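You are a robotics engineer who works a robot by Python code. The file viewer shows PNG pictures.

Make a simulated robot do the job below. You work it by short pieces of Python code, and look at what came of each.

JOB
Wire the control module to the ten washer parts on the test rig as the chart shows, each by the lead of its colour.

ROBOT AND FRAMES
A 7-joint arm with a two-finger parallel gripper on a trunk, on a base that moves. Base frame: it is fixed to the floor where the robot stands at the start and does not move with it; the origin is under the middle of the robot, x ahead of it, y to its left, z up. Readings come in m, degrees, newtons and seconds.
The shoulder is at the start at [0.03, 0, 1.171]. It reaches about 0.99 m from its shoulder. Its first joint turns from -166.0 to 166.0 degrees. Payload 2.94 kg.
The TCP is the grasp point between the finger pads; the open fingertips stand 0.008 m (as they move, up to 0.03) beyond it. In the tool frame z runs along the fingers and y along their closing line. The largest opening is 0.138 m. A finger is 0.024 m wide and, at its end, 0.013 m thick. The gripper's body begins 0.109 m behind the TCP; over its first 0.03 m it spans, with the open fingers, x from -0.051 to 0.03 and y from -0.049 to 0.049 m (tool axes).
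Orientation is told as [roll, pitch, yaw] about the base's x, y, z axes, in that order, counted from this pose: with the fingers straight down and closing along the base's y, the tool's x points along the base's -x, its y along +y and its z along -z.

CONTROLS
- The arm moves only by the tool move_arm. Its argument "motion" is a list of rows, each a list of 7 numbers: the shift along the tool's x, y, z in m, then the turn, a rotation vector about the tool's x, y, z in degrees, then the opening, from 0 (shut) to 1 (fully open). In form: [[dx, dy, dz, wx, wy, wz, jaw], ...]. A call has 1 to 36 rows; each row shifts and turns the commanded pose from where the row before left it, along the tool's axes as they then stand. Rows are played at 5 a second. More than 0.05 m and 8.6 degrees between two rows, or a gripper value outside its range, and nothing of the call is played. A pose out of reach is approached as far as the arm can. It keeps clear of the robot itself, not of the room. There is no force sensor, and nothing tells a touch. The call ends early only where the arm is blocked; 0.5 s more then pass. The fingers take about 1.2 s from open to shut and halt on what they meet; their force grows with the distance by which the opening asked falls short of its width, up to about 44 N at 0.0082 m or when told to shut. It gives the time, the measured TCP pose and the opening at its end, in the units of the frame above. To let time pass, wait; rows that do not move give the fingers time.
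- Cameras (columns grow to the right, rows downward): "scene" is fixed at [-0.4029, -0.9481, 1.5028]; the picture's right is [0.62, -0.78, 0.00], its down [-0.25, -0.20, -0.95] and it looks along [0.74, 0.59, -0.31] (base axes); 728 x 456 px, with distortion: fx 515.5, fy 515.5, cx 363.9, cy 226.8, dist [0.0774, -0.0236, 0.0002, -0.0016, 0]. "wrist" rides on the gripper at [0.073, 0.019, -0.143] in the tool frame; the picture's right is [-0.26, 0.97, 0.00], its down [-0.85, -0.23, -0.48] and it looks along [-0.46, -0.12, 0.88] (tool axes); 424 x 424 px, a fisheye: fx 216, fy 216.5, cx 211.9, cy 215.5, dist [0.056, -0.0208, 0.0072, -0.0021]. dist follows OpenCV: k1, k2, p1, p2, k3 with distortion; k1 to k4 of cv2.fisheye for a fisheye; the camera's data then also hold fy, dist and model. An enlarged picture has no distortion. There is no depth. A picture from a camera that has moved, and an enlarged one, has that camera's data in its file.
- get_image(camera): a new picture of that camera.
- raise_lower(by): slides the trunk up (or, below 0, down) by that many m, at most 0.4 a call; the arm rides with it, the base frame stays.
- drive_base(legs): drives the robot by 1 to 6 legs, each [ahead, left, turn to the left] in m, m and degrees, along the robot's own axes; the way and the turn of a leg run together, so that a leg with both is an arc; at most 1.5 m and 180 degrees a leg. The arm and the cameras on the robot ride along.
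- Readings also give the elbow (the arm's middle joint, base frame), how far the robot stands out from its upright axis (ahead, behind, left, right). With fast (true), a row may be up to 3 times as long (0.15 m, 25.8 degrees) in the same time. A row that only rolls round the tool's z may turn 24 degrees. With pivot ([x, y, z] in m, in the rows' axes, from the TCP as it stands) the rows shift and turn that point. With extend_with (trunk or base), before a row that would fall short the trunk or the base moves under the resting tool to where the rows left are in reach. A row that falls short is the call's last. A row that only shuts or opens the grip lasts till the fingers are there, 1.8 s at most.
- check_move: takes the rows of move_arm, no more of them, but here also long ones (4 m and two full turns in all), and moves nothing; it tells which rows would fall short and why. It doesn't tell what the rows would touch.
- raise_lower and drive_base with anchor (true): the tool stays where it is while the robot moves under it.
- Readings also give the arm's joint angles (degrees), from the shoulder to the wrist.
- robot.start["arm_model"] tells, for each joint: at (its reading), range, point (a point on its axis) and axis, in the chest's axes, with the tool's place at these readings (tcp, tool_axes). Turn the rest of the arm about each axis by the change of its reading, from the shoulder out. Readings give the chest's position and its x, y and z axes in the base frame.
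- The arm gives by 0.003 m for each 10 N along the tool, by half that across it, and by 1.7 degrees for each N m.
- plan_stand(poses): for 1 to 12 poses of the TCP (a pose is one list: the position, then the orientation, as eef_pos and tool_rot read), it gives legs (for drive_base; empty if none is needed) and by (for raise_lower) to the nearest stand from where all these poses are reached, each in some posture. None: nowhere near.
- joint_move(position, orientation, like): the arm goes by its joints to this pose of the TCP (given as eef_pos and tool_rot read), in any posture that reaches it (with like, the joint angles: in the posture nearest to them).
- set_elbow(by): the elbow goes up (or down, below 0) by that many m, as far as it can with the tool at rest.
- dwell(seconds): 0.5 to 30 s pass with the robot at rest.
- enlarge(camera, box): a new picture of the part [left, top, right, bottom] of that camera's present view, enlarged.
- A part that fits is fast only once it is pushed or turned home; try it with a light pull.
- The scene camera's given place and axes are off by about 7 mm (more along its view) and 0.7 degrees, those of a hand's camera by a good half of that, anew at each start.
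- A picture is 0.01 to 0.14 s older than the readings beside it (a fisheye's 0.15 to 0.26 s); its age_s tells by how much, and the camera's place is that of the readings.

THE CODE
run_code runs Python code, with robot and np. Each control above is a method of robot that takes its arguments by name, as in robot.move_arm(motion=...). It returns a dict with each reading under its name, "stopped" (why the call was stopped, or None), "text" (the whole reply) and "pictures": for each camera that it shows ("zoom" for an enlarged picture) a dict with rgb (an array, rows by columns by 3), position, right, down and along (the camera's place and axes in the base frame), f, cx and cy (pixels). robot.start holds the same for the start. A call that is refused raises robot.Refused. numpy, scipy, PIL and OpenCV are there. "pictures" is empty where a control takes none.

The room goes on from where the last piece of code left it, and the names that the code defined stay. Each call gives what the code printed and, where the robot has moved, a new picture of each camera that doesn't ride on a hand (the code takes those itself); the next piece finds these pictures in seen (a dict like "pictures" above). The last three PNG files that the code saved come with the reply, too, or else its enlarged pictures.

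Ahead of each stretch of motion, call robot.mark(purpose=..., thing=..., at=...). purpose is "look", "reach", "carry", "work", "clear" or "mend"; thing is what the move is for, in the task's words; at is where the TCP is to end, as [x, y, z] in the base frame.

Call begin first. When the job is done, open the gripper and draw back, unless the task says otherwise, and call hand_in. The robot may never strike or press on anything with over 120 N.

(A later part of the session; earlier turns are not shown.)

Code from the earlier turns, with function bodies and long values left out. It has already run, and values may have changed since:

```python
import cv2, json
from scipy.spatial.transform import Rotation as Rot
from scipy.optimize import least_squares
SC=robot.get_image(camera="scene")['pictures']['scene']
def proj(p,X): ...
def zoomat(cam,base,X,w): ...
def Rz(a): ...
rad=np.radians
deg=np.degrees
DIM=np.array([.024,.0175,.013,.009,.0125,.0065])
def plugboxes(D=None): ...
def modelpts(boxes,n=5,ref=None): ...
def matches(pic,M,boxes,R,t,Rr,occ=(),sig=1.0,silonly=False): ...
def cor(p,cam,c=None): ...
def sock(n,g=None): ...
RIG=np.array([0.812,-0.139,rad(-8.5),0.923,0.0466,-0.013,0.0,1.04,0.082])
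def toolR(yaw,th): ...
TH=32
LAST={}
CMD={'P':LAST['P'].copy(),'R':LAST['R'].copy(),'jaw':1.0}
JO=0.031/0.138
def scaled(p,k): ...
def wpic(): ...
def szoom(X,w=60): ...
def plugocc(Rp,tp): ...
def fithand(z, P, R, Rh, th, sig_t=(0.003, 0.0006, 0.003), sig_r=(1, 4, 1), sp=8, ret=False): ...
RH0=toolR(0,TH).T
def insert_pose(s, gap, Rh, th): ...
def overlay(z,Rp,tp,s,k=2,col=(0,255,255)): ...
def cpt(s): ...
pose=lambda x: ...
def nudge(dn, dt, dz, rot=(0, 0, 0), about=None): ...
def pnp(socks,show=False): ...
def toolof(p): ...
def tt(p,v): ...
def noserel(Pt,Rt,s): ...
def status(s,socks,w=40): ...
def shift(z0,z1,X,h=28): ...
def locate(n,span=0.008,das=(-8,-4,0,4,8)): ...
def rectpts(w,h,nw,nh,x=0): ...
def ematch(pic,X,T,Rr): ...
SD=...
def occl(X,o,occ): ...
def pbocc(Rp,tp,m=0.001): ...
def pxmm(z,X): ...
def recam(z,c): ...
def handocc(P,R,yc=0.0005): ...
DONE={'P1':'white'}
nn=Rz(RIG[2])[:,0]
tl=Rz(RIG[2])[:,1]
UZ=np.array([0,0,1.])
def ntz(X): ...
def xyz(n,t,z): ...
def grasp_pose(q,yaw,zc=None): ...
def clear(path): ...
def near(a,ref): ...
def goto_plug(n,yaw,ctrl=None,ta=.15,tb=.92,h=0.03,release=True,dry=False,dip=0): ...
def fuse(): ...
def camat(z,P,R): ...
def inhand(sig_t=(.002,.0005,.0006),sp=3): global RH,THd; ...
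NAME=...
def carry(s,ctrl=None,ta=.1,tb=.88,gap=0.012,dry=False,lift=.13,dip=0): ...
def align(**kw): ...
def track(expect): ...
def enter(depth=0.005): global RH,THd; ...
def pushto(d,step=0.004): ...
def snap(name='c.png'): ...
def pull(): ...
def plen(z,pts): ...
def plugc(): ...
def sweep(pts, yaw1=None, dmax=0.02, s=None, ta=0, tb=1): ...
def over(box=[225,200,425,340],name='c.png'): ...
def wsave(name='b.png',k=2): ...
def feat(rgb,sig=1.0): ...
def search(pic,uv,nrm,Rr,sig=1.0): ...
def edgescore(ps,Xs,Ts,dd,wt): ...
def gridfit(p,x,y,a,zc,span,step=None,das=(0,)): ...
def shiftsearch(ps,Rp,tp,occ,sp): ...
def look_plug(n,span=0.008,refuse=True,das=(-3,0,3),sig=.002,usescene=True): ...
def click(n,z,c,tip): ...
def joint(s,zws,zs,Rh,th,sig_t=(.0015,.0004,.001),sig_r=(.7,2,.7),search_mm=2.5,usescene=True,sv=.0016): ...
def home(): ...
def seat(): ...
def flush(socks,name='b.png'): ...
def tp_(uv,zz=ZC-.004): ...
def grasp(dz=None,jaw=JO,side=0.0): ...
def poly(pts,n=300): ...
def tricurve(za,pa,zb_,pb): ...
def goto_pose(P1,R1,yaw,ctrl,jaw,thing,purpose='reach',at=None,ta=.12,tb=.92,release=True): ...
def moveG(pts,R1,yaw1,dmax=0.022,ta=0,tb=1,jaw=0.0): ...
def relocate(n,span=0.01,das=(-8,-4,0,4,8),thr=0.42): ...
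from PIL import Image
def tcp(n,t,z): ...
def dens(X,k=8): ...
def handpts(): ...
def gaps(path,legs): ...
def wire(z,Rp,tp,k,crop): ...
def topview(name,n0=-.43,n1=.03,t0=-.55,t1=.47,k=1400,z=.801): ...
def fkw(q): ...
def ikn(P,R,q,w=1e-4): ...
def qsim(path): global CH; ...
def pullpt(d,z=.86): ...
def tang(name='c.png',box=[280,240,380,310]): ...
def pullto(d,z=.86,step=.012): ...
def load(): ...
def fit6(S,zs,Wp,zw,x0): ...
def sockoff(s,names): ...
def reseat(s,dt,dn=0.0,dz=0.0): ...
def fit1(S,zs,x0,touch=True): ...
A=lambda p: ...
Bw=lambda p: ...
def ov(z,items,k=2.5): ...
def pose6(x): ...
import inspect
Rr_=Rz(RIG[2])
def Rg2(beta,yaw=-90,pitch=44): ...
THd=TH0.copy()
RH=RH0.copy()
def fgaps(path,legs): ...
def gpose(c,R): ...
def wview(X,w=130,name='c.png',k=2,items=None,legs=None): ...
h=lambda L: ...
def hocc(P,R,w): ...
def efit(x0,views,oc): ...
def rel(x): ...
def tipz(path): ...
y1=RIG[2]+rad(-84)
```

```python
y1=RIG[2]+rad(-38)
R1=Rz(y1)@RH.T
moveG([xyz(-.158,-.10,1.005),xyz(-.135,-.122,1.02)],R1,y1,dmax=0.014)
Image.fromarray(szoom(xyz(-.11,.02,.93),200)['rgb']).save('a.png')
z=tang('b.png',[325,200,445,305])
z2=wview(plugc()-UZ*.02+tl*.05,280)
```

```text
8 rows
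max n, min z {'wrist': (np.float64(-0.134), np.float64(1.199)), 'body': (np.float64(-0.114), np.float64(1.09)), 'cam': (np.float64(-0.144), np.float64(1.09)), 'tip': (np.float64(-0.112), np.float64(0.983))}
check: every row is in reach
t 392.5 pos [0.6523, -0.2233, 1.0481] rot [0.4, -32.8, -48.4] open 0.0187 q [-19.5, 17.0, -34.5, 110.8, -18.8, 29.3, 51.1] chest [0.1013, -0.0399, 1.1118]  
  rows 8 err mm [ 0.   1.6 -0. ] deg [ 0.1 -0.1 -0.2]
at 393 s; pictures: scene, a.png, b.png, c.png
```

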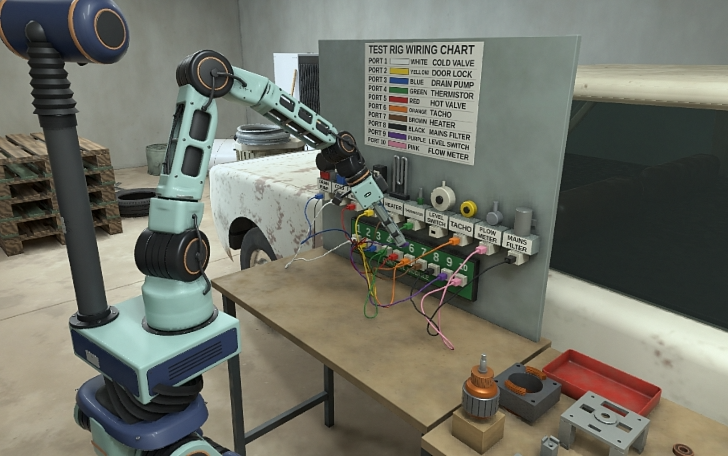

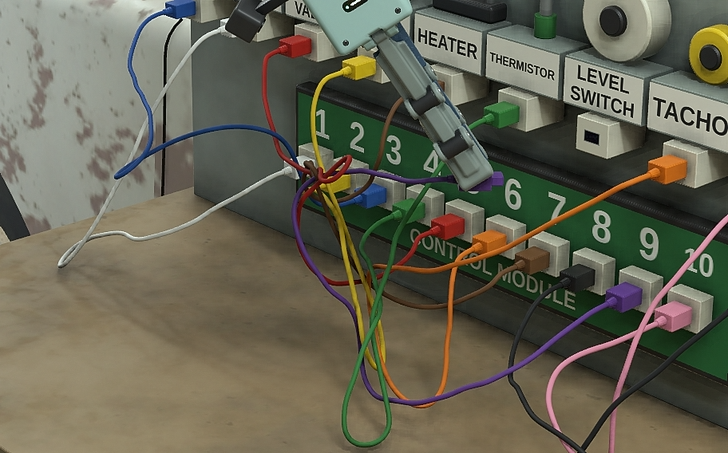

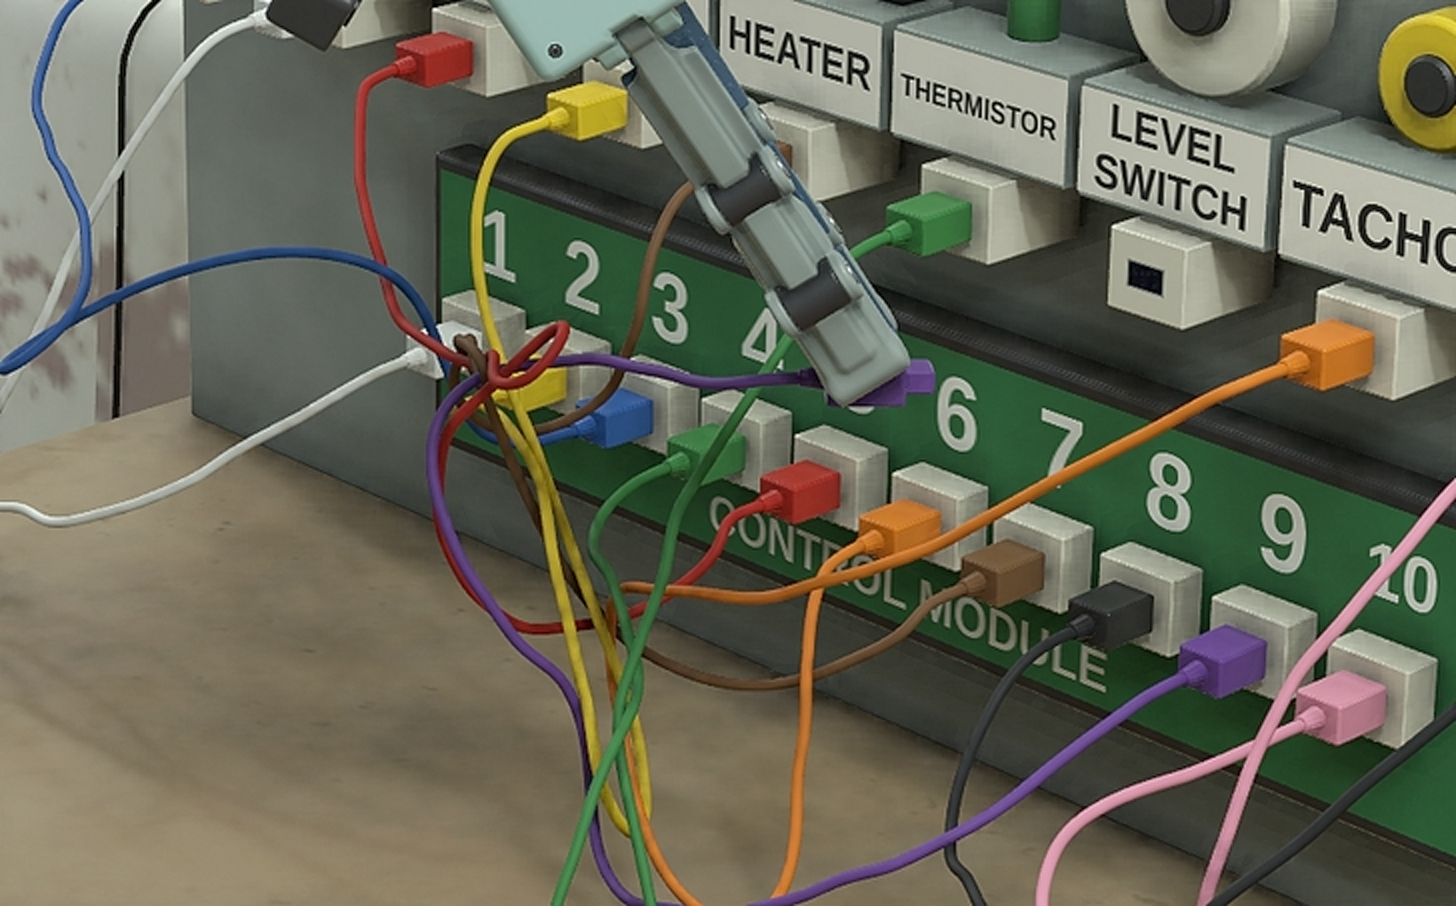

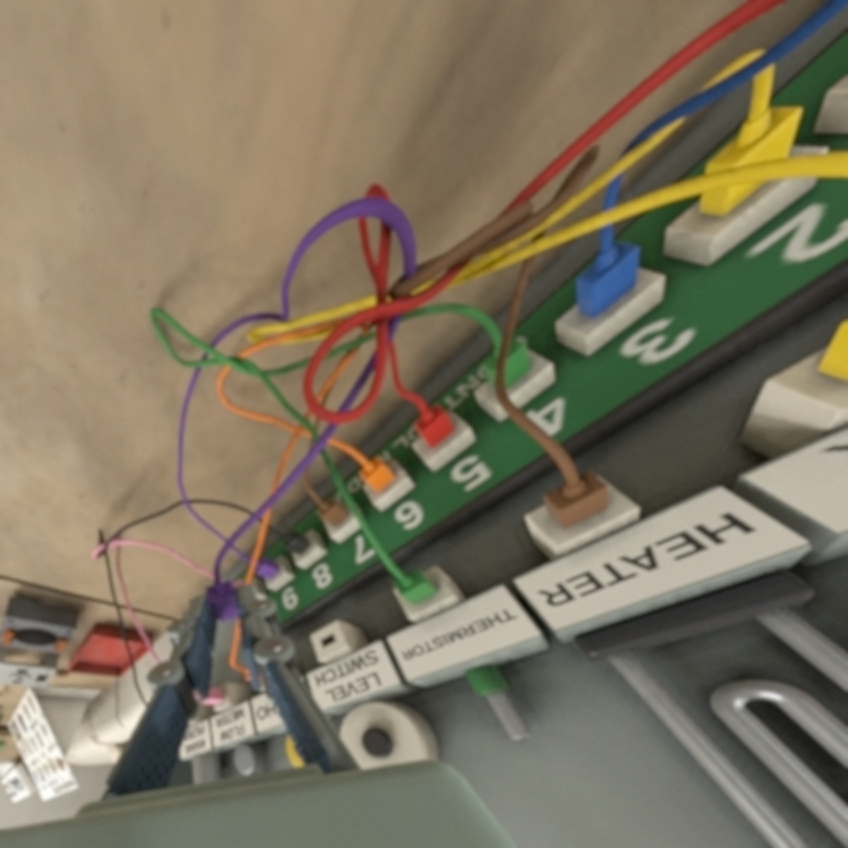

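```python
Pi,Ri=insert_pose('U7',0.012,RH,THd)
pth=carry('U7',[Pi-nn*.055],ta=0,tb=.75,dry=True);qsim(pth)
J=carry('U7',[Pi-nn*.055],ta=0,tb=.75)
```

```text
8 rows -47 -> -9
max n, min z {'wrist': (np.float64(-0.143), np.float64(1.217)), 'body': (np.float64(-0.061), np.float64(1.111)), 'cam': (np.float64(-0.181), np.float64(1.107)), 'tip': (np.float64(-0.02), np.float64(1.007))}
check: every row is in reach
[-17.  17. -32. 111. -17.  28.  46.]
[  8.  17. -12. 107.   2.  23.   3.]
[ 23.  23.   1.  98.  13.  28. -22.]
[ 23.  24.   1.  96.  13.  28. -22.]
8 rows -47 -> -9
max n, min z {'wrist': (np.float64(-0.143), np.float64(1.217)), 'body': (np.float64(-0.061), np.float64(1.111)), 'cam': (np.float64(-0.181), np.float64(1.107)), 'tip': (np.float64(-0.02), np.float64(1.007))}
check: every row is in reach
t 395.2 pos [0.7385, -0.2503, 1.0526] rot [0.2, -32.5, -10.0] open 0.0187 q [22.3, 24.1, 0.6, 95.6, 13.0, 29.0, -21.5] chest [0.1012, -0.04, 1.1118]  
  rows 8 err mm [-0.5  1.2  0.3] deg [-0.   0.3  0.1]
  scene shift mm [1. 1.]
U7 nose mm [-12.99   0.52   0.55] ang [-0.5 -1.4  0.3] | v [-0.9 -0.1 -0.7] [ 0.08 -0.    0.02] | hand [ 0.3 -0.1 -0.1] [-0.4 -1.7  0.3] n [('s', 18), ('s', 22), ('s', 15), ('p', 37), ('q', 15)]
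  true-cmd [-1.1  0.6  0.2] in hand [ 13.2   0.6 -28.4]
at 395 s; pictures: scene, c.png
```

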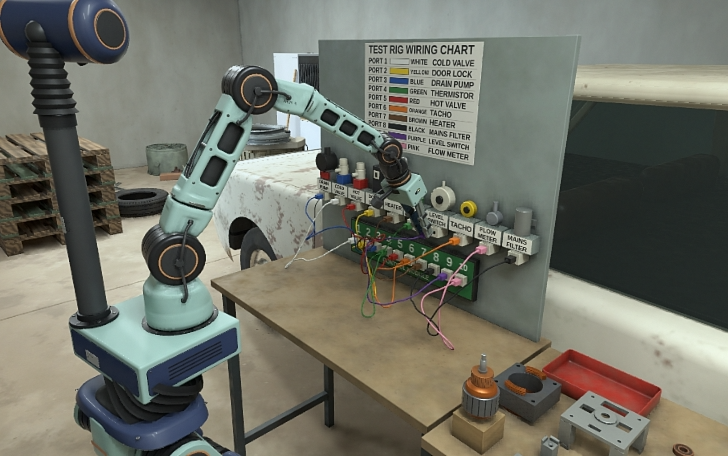

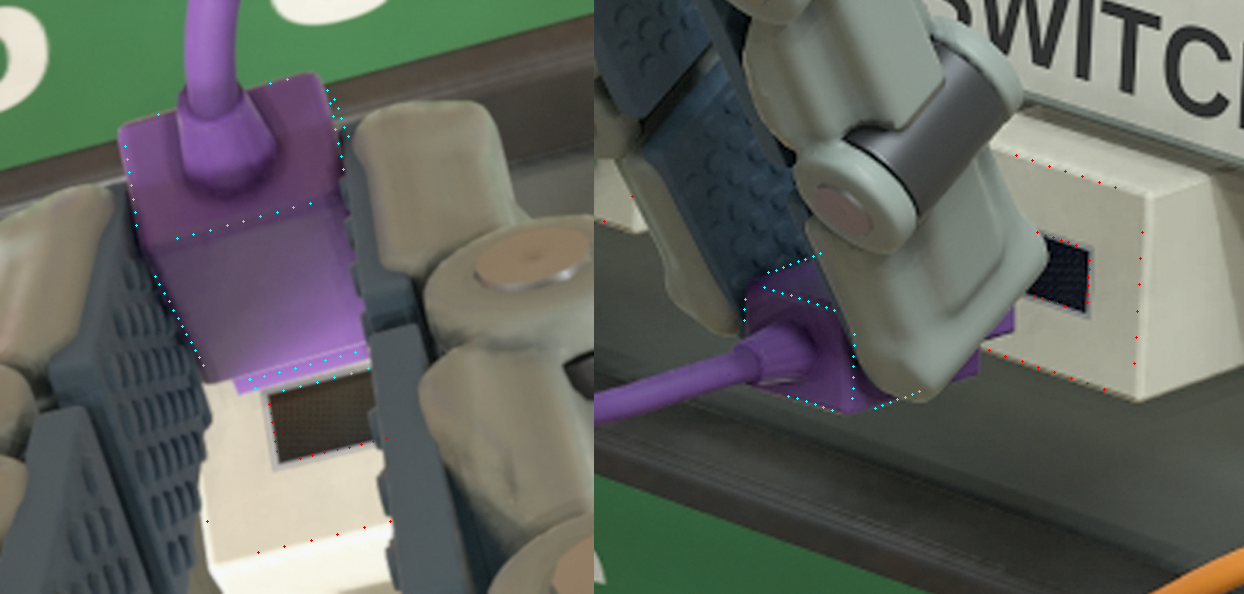

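```python
ok=seat();print(ok, DONE)
```

```text
t 396.4 pos [0.7525, -0.2544, 1.0522] rot [0.7, -31.5, -10.3] open 0.0187 q [21.6, 26.8, 0.0, 91.1, 12.4, 31.7, -20.2] chest [0.1, -0.04, 1.1113]  
  rows 5 err mm [-4.5  0.6  0.1] deg [0.1 0.6 0.3]
  depth 1.9 mm, height -0.2 mm (match 0.99), commanded 5.0
t 397.4 pos [0.7607, -0.2538, 1.053] rot [0.8, -31.3, -10.1] open 0.0187 q [21.3, 28.2, -0.1, 88.7, 12.1, 33.1, -19.8] chest [0.0996, -0.0398, 1.1113]  
  rows 3 err mm [-6.2  2.8  0.9] deg [0.2 0.8 0.5]
  depth 8.1 mm, height 1.5 mm (match 0.98), commanded 15.0
t 397.9 pos [0.7613, -0.2531, 1.0526] rot [0.7, -32.5, -10.3] open 0.0187 q [21.8, 27.3, 0.4, 90.6, 12.7, 31.0, -20.6] chest [0.1016, -0.0401, 1.111]  
  rows 2 err mm [3.3 2.  0.5] deg [-0.1 -0.4  0.3]
  depth 8.5 mm, height 0.9 mm (match 0.99), commanded 6.0
  holds
True {'P1': 'white', 'U2': 'white', 'P5': 'red', 'U3': 'red', 'P3': 'blue', 'U1': 'blue', 'P7': 'brown', 'U5': 'brown', 'P2': 'yellow', 'U4': 'yellow', 'P6': 'orange', 'U8': 'orange', 'P10': 'pink', 'U9': 'pink', 'P8': 'black', 'U10': 'black', 'P4': 'green', 'U6': 'green', 'P9': 'purple', 'U7': 'purple'}
at 398 s; pictures: scene, b.png
```

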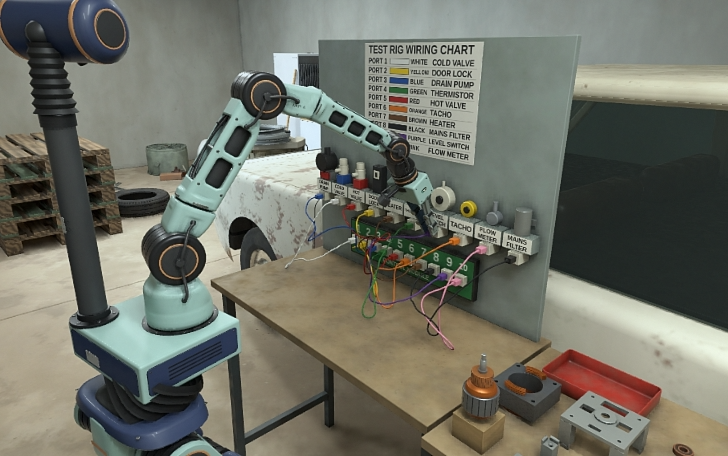

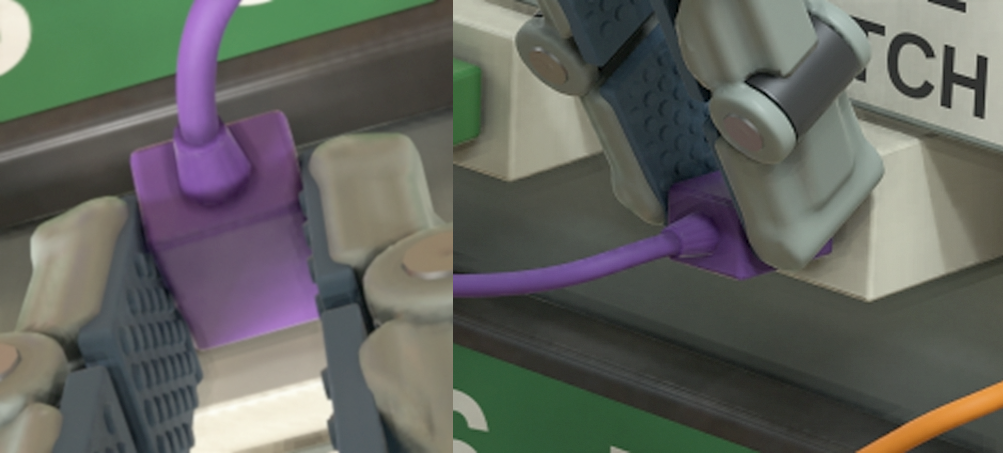

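```python
flush(['P1','P2','P3','P4','P5','P6','P7','P8','P9','P10'],'a.png')
flush(['U1','U2','U3','U4','U5','U6','U8','U9','U10'],'b.png')
```

```text
P1 white n offset mm [-0.16 -0.   -0.04]
P2 yellow n offset mm [ 0.61 -0.01 -0.33]
P3 blue n offset mm [-0.71  0.   -0.03]
P4 green n offset mm [-0.38 -0.   -0.18]
P5 red n offset mm [-0.28  0.   -0.04]
P6 orange n offset mm [ 0.02 -0.   -0.25]
P7 brown n offset mm [-0.16 -0.01 -0.32]
P8 black n offset mm [ 0.35 -0.01 -0.37]
P9 purple n offset mm [-0.39 -0.01 -0.27]
P10 pink n offset mm [-0.21 -0.   -0.04]
U1 blue n offset mm [-0.33 -0.   -0.33]
U2 white n offset mm [-0.45 -0.   -0.14]
U3 red n offset mm [-0.33 -0.   -0.18]
U4 yellow n offset mm [-0.45 -0.01 -0.4 ]
U5 brown n offset mm [-0.75 -0.   -0.08]
U6 green n offset mm [-0.39 -0.01 -0.33]
U8 orange n offset mm [-1.46  0.01  0.36]
U9 pink n offset mm [-0.2  0.   0. ]
U10 black n offset mm [-0.26  0.01  0.14]
at 398 s; pictures: a.png, b.png
```

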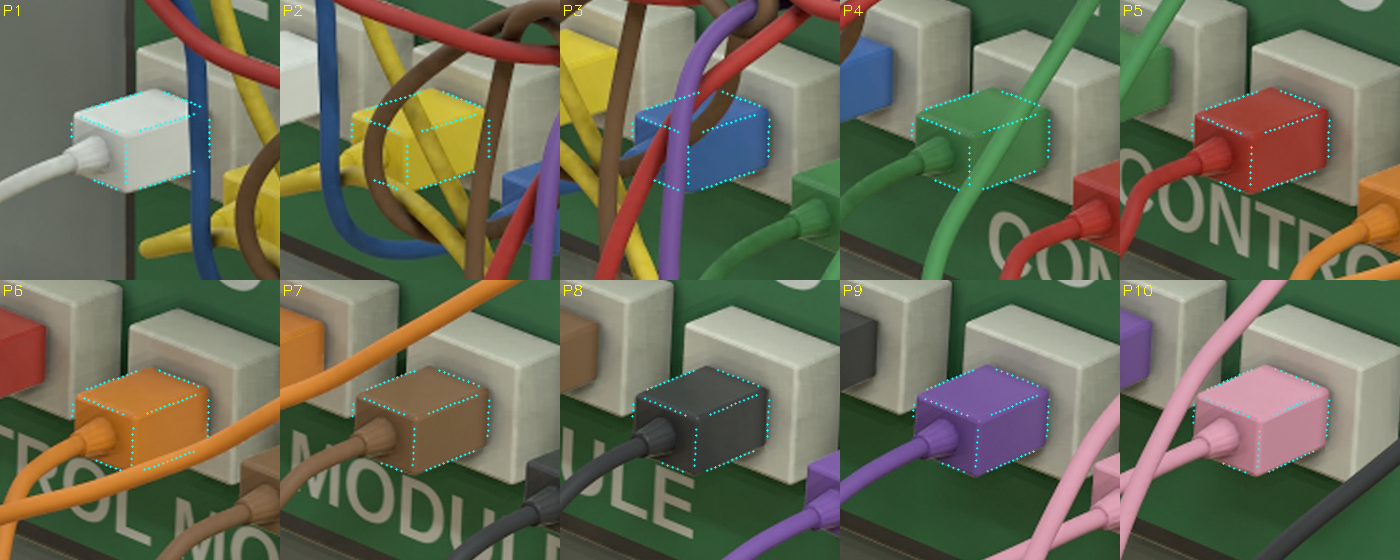

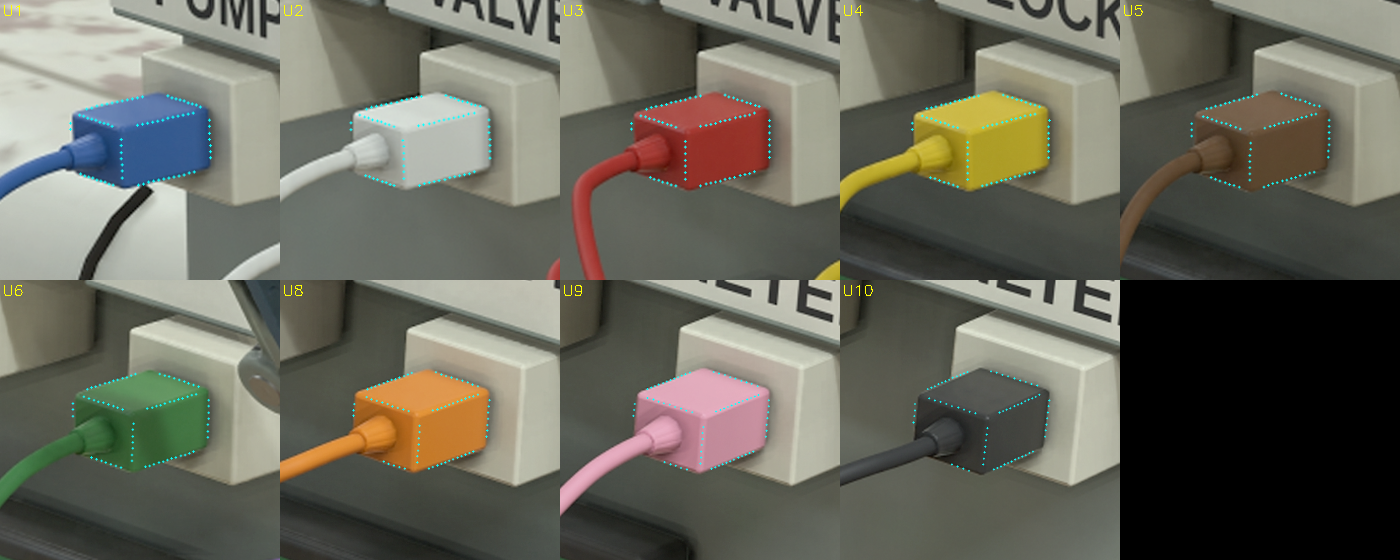

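```python
for i in range(3): flush(['U4','U5','U6','U8','U9'],'a.png')
def avgz(cam,base,X,w,n=5):
    zs=[zoomat(cam,base,X,w) for _ in range(n)];z=dict(zs[0]);z['rgb']=np.mean([q['rgb'].astype(float) for q in zs],0).astype(np.uint8);return z
T=[]
for s in['U5','U6','U8','U9']:
    z=cor(avgz('scene',cor(SC,'scene'),sock(s)-nn*.012,26),'scene');im=z['rgb'];H,W_=im.shape[:2]
    T.append((255*(cv2.resize(im,(700,436),interpolation=cv2.INTER_CUBIC)/255.)**.8).astype(np.uint8))
Image.fromarray(np.vstack([np.hstack(T[:2]),np.hstack(T[2:])])).save('a.png')
W=wpic();T=[]
for s in['U5','U6','U8','U9']:
    z=avgz('wrist',W,sock(s)-nn*.012,45);T.append((255*(z['rgb']/255.)**.8).astype(np.uint8))
Image.fromarray(np.vstack([np.hstack(T[:2]),np.hstack(T[2:])])).save('b.png')
z=tang('c.png',[325,200,465,330])
```

```text
U4 yellow n offset mm [-0.43 -0.01 -0.38]
U5 brown n offset mm [-0.76 -0.   -0.08]
U6 green n offset mm [-0.4  -0.01 -0.33]
U8 orange n offset mm [-1.45  0.01  0.35]
U9 pink n offset mm [-0.21  0.    0.  ]
U4 yellow n offset mm [-0.44 -0.01 -0.39]
U5 brown n offset mm [-0.77 -0.   -0.08]
U6 green n offset mm [-0.39 -0.01 -0.34]
U8 orange n offset mm [-1.44  0.01  0.36]
U9 pink n offset mm [-0.22  0.    0.  ]
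U4 yellow n offset mm [-0.44 -0.01 -0.39]
U5 brown n offset mm [-0.79 -0.   -0.08]
U6 green n offset mm [-0.37 -0.01 -0.34]
U8 orange n offset mm [-1.46  0.01  0.36]
U9 pink n offset mm [-0.22  0.    0.01]
at 398 s; pictures: a.png, b.png, c.png
```

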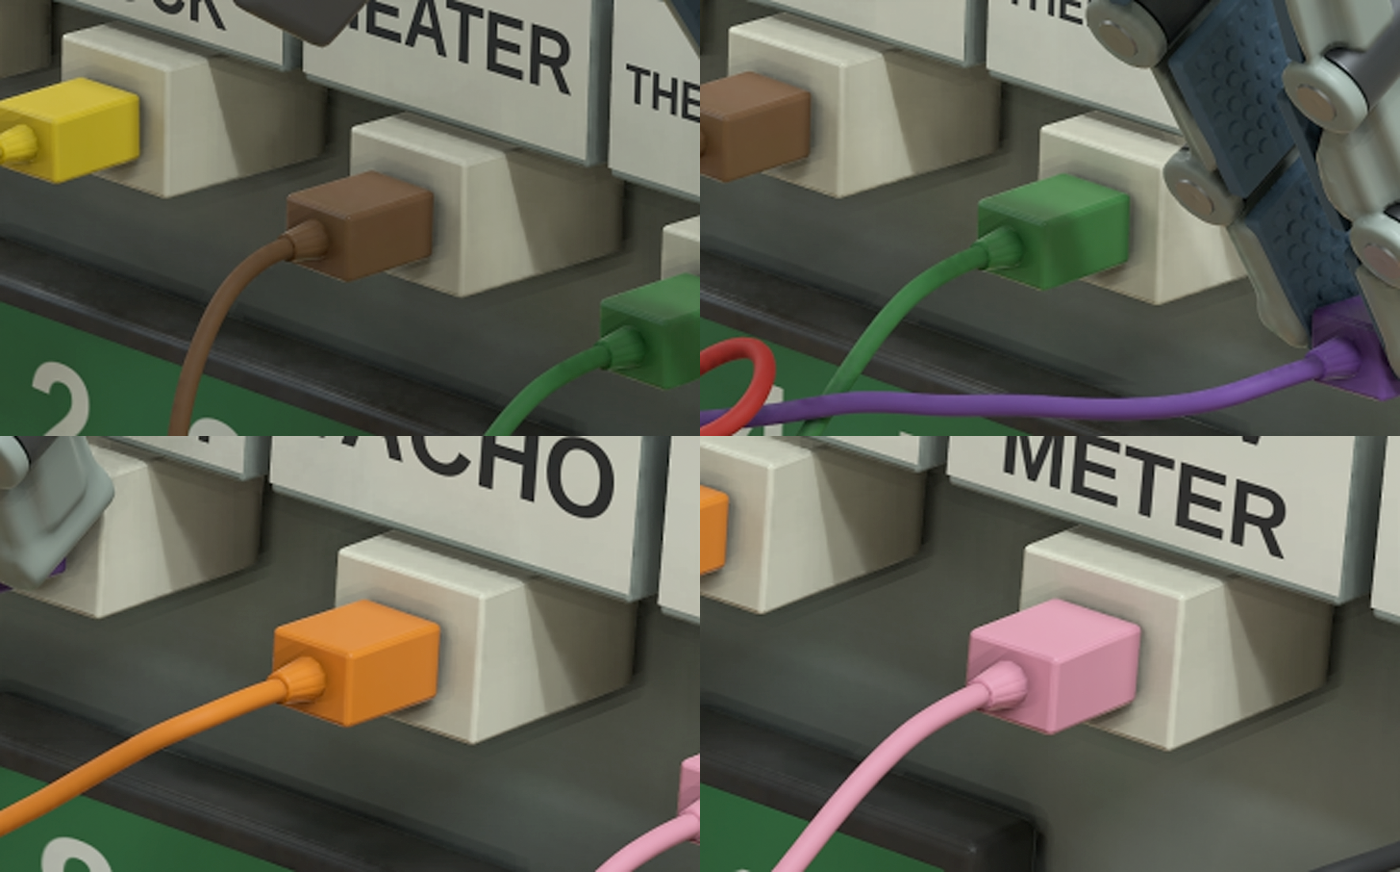

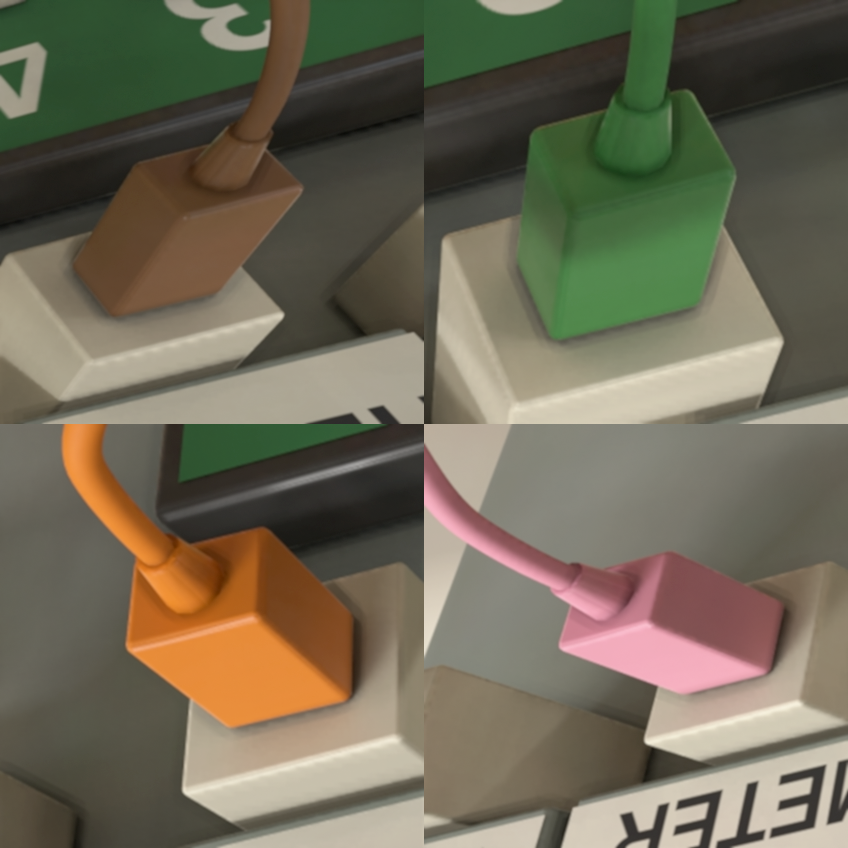

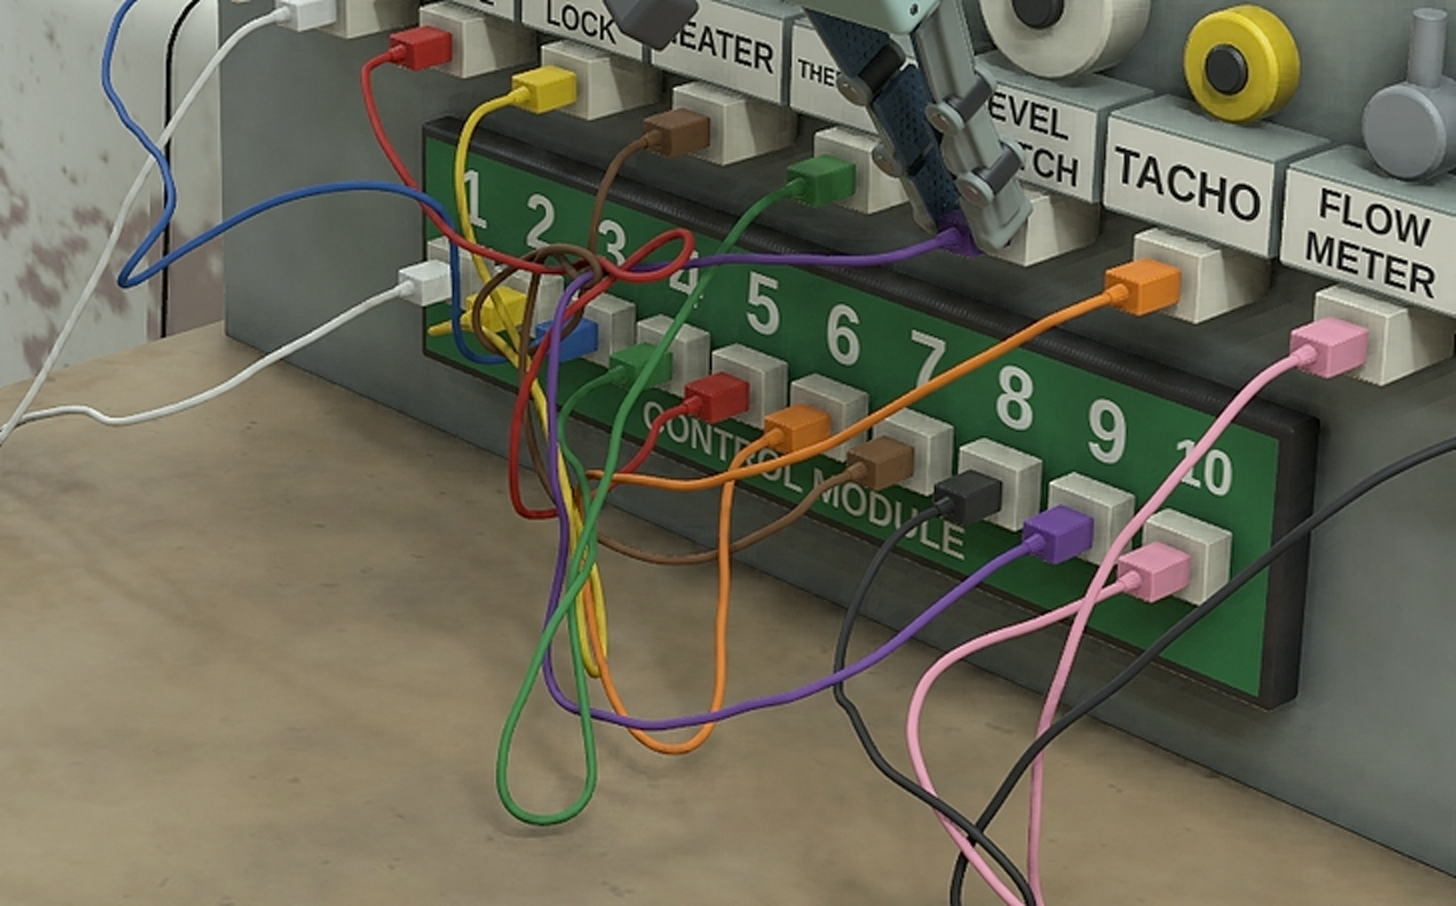

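```python
def houseshift(z,s):
    P,Tn=rectpts(*SD[0:2],14,12);X=sock(s)+P@Rr_.T;T=Tn@Rr_.T;oc=pbocc(Rr_,sock(s)-nn*.0125,.002)+plugocc(Rr_,sock(s)-nn*.0125)
    v=occl(X,z['position'],oc);X,T=X[v],T[v];d=np.zeros(3);u=sock(s)-z['position'];u/=np.linalg.norm(u)
    for Rr in(8,5,3,3):
        Xm,tg,nr,w,ok=ematch(z,X+d,T,Rr);Xm=Xm-d
        f=lambda d:np.r_[np.sign(r_:=((proj(z,Xm+d)-tg)*nr).sum(1)*w)*np.sqrt(np.log1p(r_*r_)),d/.003,d@u/1e-4]
        d=least_squares(f,d,x_scale=1e-3).x
    return d,X+d
def seatfit(names,name='a.png'):
    B=plugboxes()[:1];M=modelpts(B,10);W=wpic();tiles=[]
    for s in names:
        t0=sock(s)-nn*(DIM[0]/2);vs=[cor(avgz('scene',cor(SC,'scene'),t0,30,3),'scene'),avgz('wrist',W,t0,50,3)]
        vs=[scaled(z,min(1,6/pxmm(z,t0))) for z in vs];hs=[houseshift(z,s) for z in vs];ds=[q[0] for q in hs];x=np.zeros(6)
        piv=sock(s);pose=lambda x:(R_:=Rr_@Rot.from_rotvec(x[3:]).as_matrix(),piv+Rr_@x[:3]-R_[:,0]*DIM[0]/2)
        for Rr in(6,4,3,2):
            Rp,tp=pose(x);ms=[matches(z,M,B,Rp,tp+d,Rr,plugocc(Rp,tp+d)) for z,d in zip(vs,ds)]
            def f(x):
                Rp,tp=pose(x);r=np.concatenate([((proj(z,M[0][idx]@Rp.T+tp+d)-tg)*nr).sum(1)*w for z,d,(idx,tg,nr,w) in zip(vs,ds,ms)])
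                return np.r_[np.sign(r)*np.sqrt(np.log1p(r*r)),x/np.r_[.003,.0007,.0007,.03,.05,.05]]
            x=least_squares(f,x,x_scale=[1e-3]*3+[.02]*3).x
        print(s,DONE[s],'face n,t,z mm',np.round(x[:3]*1e3,2),'deg',np.round(deg(x[3:]),1),'shifts',[np.round(Rr_.T@d*1e3,1) for d in ds])
        Rp,tp=pose(x);col=[]
        for z,(d,Xh) in zip(vs,hs):
            k=2;im=ov(z,[(Rp,tp+d)],k)
            for u in proj(z,Xh): cv2.circle(im,tuple(np.round((u+.5)*k-.5).astype(int)),1,(255,0,0),-1)
            u=((proj(z,tp+d+nn*.005)[0]+.5)*k).astype(int);r=int(28*pxmm(z,t0)*k);im=np.pad(im,((r,r),(r,r),(0,0)));col.append(cv2.resize(im[u[1]:u[1]+2*r,u[0]:u[0]+2*r],(360,360),interpolation=cv2.INTER_AREA))
        tiles.append(np.vstack(col))
    Image.fromarray(np.hstack(tiles)).save(name)
seatfit(['U5','U6','U8','U9'])
```

```text
U5 brown face n,t,z mm [-1.42 -0.28  0.62] deg [ 1.3 -1.6 -0.3] shifts [array([ 0.1, -0.2, -0.3]), array([0.2, 0. , 0.3])]
U6 green face n,t,z mm [-1.44 -0.55  0.58] deg [ 0.2 -1.4  0.2] shifts [array([ 0.1, -0.2, -0.2]), array([0. , 0.6, 0.4])]
U8 orange face n,t,z mm [-0.93  0.45  0.31] deg [ 0.1 -0.1 -0.3] shifts [array([ 0. , -0.1, -0.2]), array([0.3, 0. , 0.4])]
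U9 pink face n,t,z mm [-0.17  0.03  0.19] deg [ 0.1 -0.8 -0.8] shifts [array([ 0. , -0.1, -0.1]), array([0.5, 0.1, 0.6])]
at 398 s; pictures: a.png
```

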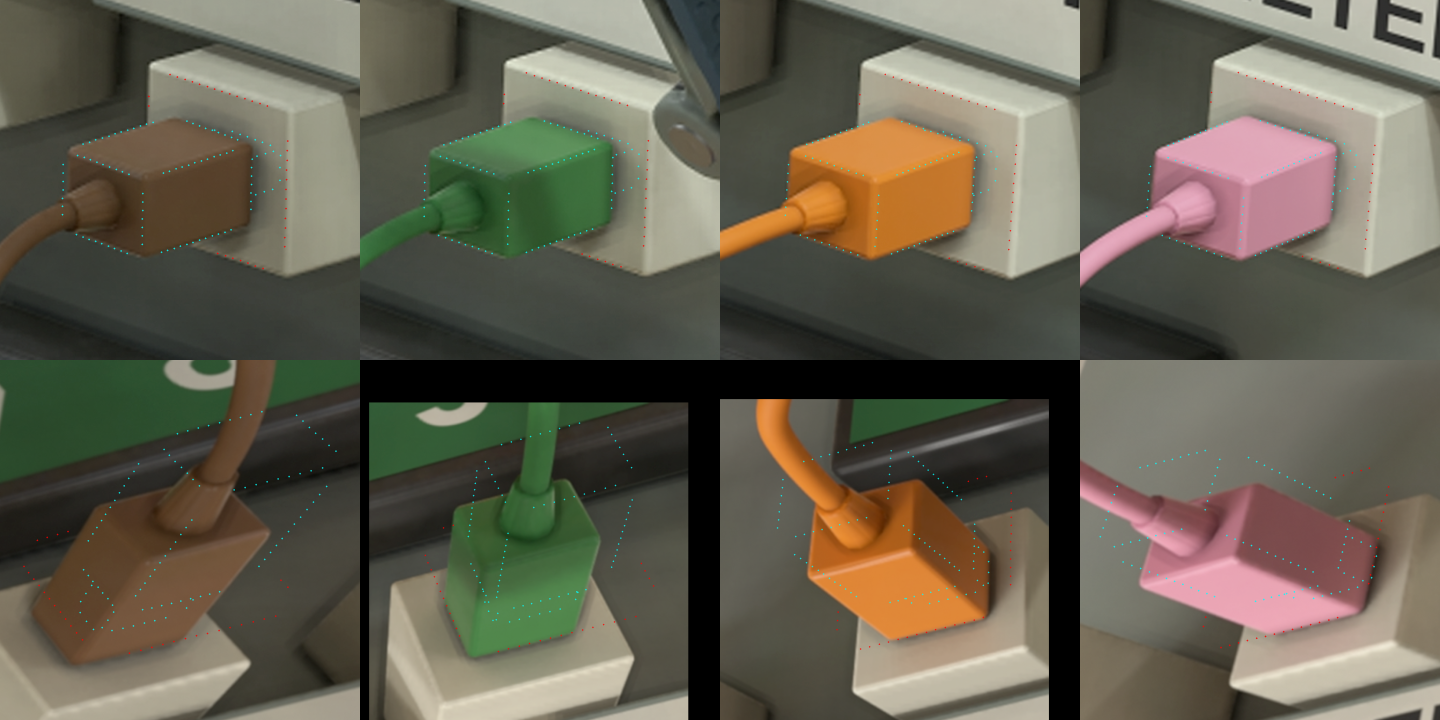

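```python
W=wpic();z=zoomat('wrist',W,sock('U6'),50);print(z['position'],cor(z,'wrist')['position'],camat(z,LAST['P'],LAST['R'])['position'],W['position'],z['f'],z['rgb'].shape)
Image.fromarray(np.hstack([ov(q,[(Rr_,sock('U6')-nn*.0118)],1.3) for q in(z,cor(z,'wrist'),camat(z,LAST['P'],LAST['R']))])).save('a.png')
```

```text
[ 0.628  -0.2114  1.1336] [ 0.6212 -0.2072  1.131 ] [ 0.6216 -0.2069  1.1327] [ 0.6212 -0.2072  1.131 ] 1522.1 (424, 424, 3)
at 398 s; pictures: a.png
```

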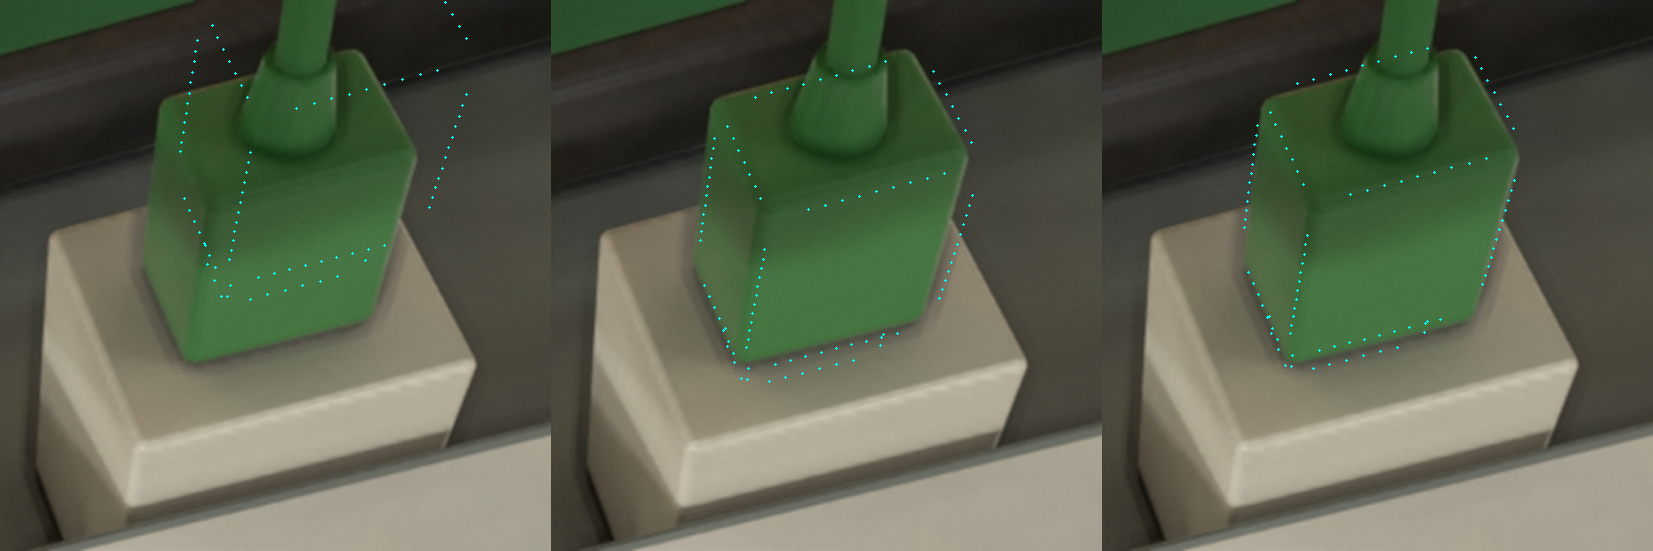

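```python
src=inspect.getsource(seatfit).replace("avgz('wrist',W,t0,50,3)]","camat(avgz('wrist',W,t0,55,3),LAST['P'],LAST['R'])]")
exec(src)
seatfit(['U5','U6','U8','U9'])
```

```text
U5 brown face n,t,z mm [-1.02  0.27  0.44] deg [ 0.7 -1.6  1. ] shifts [array([ 0.1, -0.2, -0.2]), array([ 1. , -0.9,  0.4])]
U6 green face n,t,z mm [-0.86 -0.04  0.31] deg [ 0.8 -0.5  1.9] shifts [array([ 0.1, -0.2, -0.2]), array([0.5, 0. , 0.7])]
U8 orange face n,t,z mm [-0.71  0.11  0.27] deg [ 0.1 -1.  -3.8] shifts [array([ 0. , -0.1, -0.2]), array([1.1, 1.4, 0.3])]
U9 pink face n,t,z mm [-0.    0.14  0.12] deg [ 0.1 -0.8 -0.8] shifts [array([ 0. , -0.1, -0.1]), array([-0.5, -1.2,  1.3])]
at 398 s; pictures: a.png
```

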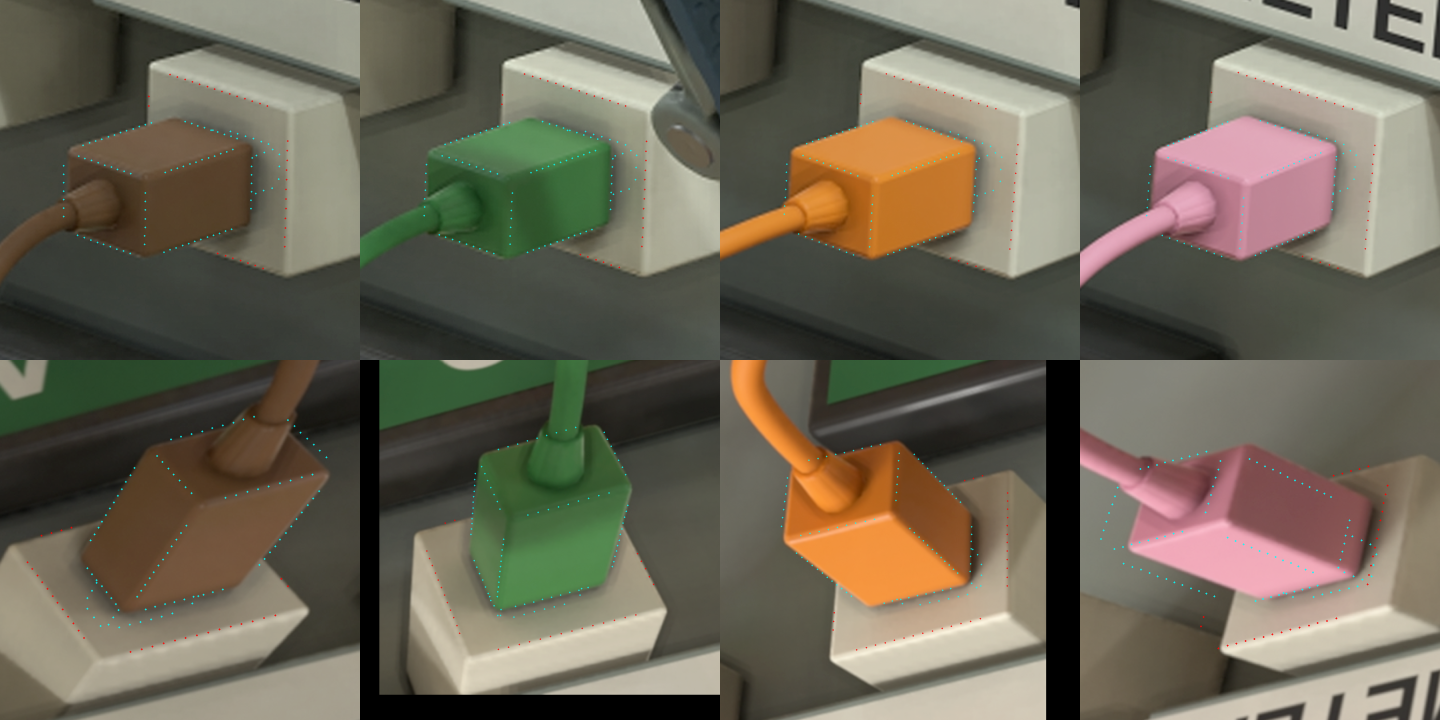

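```python
def hover(s):
    c=sock(s)-nn*(DIM[0]/2+.0005);Pg=c-Rz(RIG[2])@np.array([.018,.0003,-.0265]);R=toolR(RIG[2],TH);return Pg-R[:,2]*.026,R,Pg
Ph,Rh_,Pg=hover('U8');Pa=CMD['P']-CMD['R'][:,2]*.022
goto_pose(Ph,Rh_,RIG[2],[Pa-Rh_[:,2]*.016-tl*.01,Ph-Rh_[:,2]*.012+tl*.015],JO,"orange lead's plug in "+NAME['U8'],purpose='mend',at=Pg)
d8=sockoff('U8',['U8'])
seatfit(['U7','U8','U9'])
flush(['U6','U7','U8'],'b.png')
```

```text
7 rows
max n, min z {'wrist': (np.float64(-0.121), np.float64(1.222)), 'body': (np.float64(-0.04), np.float64(1.115)), 'cam': (np.float64(-0.16), np.float64(1.112)), 'tip': (np.float64(-0.001), np.float64(1.01))}
check: every row is in reach
t 399.2 pos [0.7467, -0.252, 1.0706] rot [0.7, -32.1, -10.4] open 0.0306 q [21.7, 24.4, 0.0, 91.9, 12.4, 32.8, -20.0] chest [0.1012, -0.0401, 1.111]  
  rows 3 err mm [ 0.2  1.3 -0.1] deg [-0.   0.   0.2]
t 400.4 pos [0.7282, -0.3332, 1.0729] rot [0.2, -31.8, -9.2] open 0.0306 q [32.6, 27.5, 2.4, 86.5, 17.0, 37.5, -32.5] chest [0.1011, -0.0401, 1.1111]  
  rows 4 err mm [1.  0.9 0.2] deg [0.2 0.2 0.2]
socket seen - model mm [-2.  -1.4  1.4] 32
U7 purple face n,t,z mm [-0.79  0.2   0.27] deg [-1.3  0.4 -0.4] shifts [array([ 0. , -0.2, -0.2]), array([ 0.4, -0.6,  0.3])]
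U8 orange face n,t,z mm [-0.39  0.76  0.01] deg [-0.8  0.2 -2.4] shifts [array([ 0. , -0.2, -0.3]), array([ 0.3, -0.2,  0.5])]
U9 pink face n,t,z mm [-0.42 -0.06  0.31] deg [ 0.6 -0.7  0. ] shifts [array([ 0. , -0.1, -0.1]), array([0.8, 0.9, 0.4])]
U6 green n offset mm [-0.36 -0.01 -0.35]
U7 purple n offset mm [-1.07  0.02  0.26]
U8 orange n offset mm [-1.49  0.01  0.35]
at 400 s; pictures: scene, c.png, a.png, b.png
```

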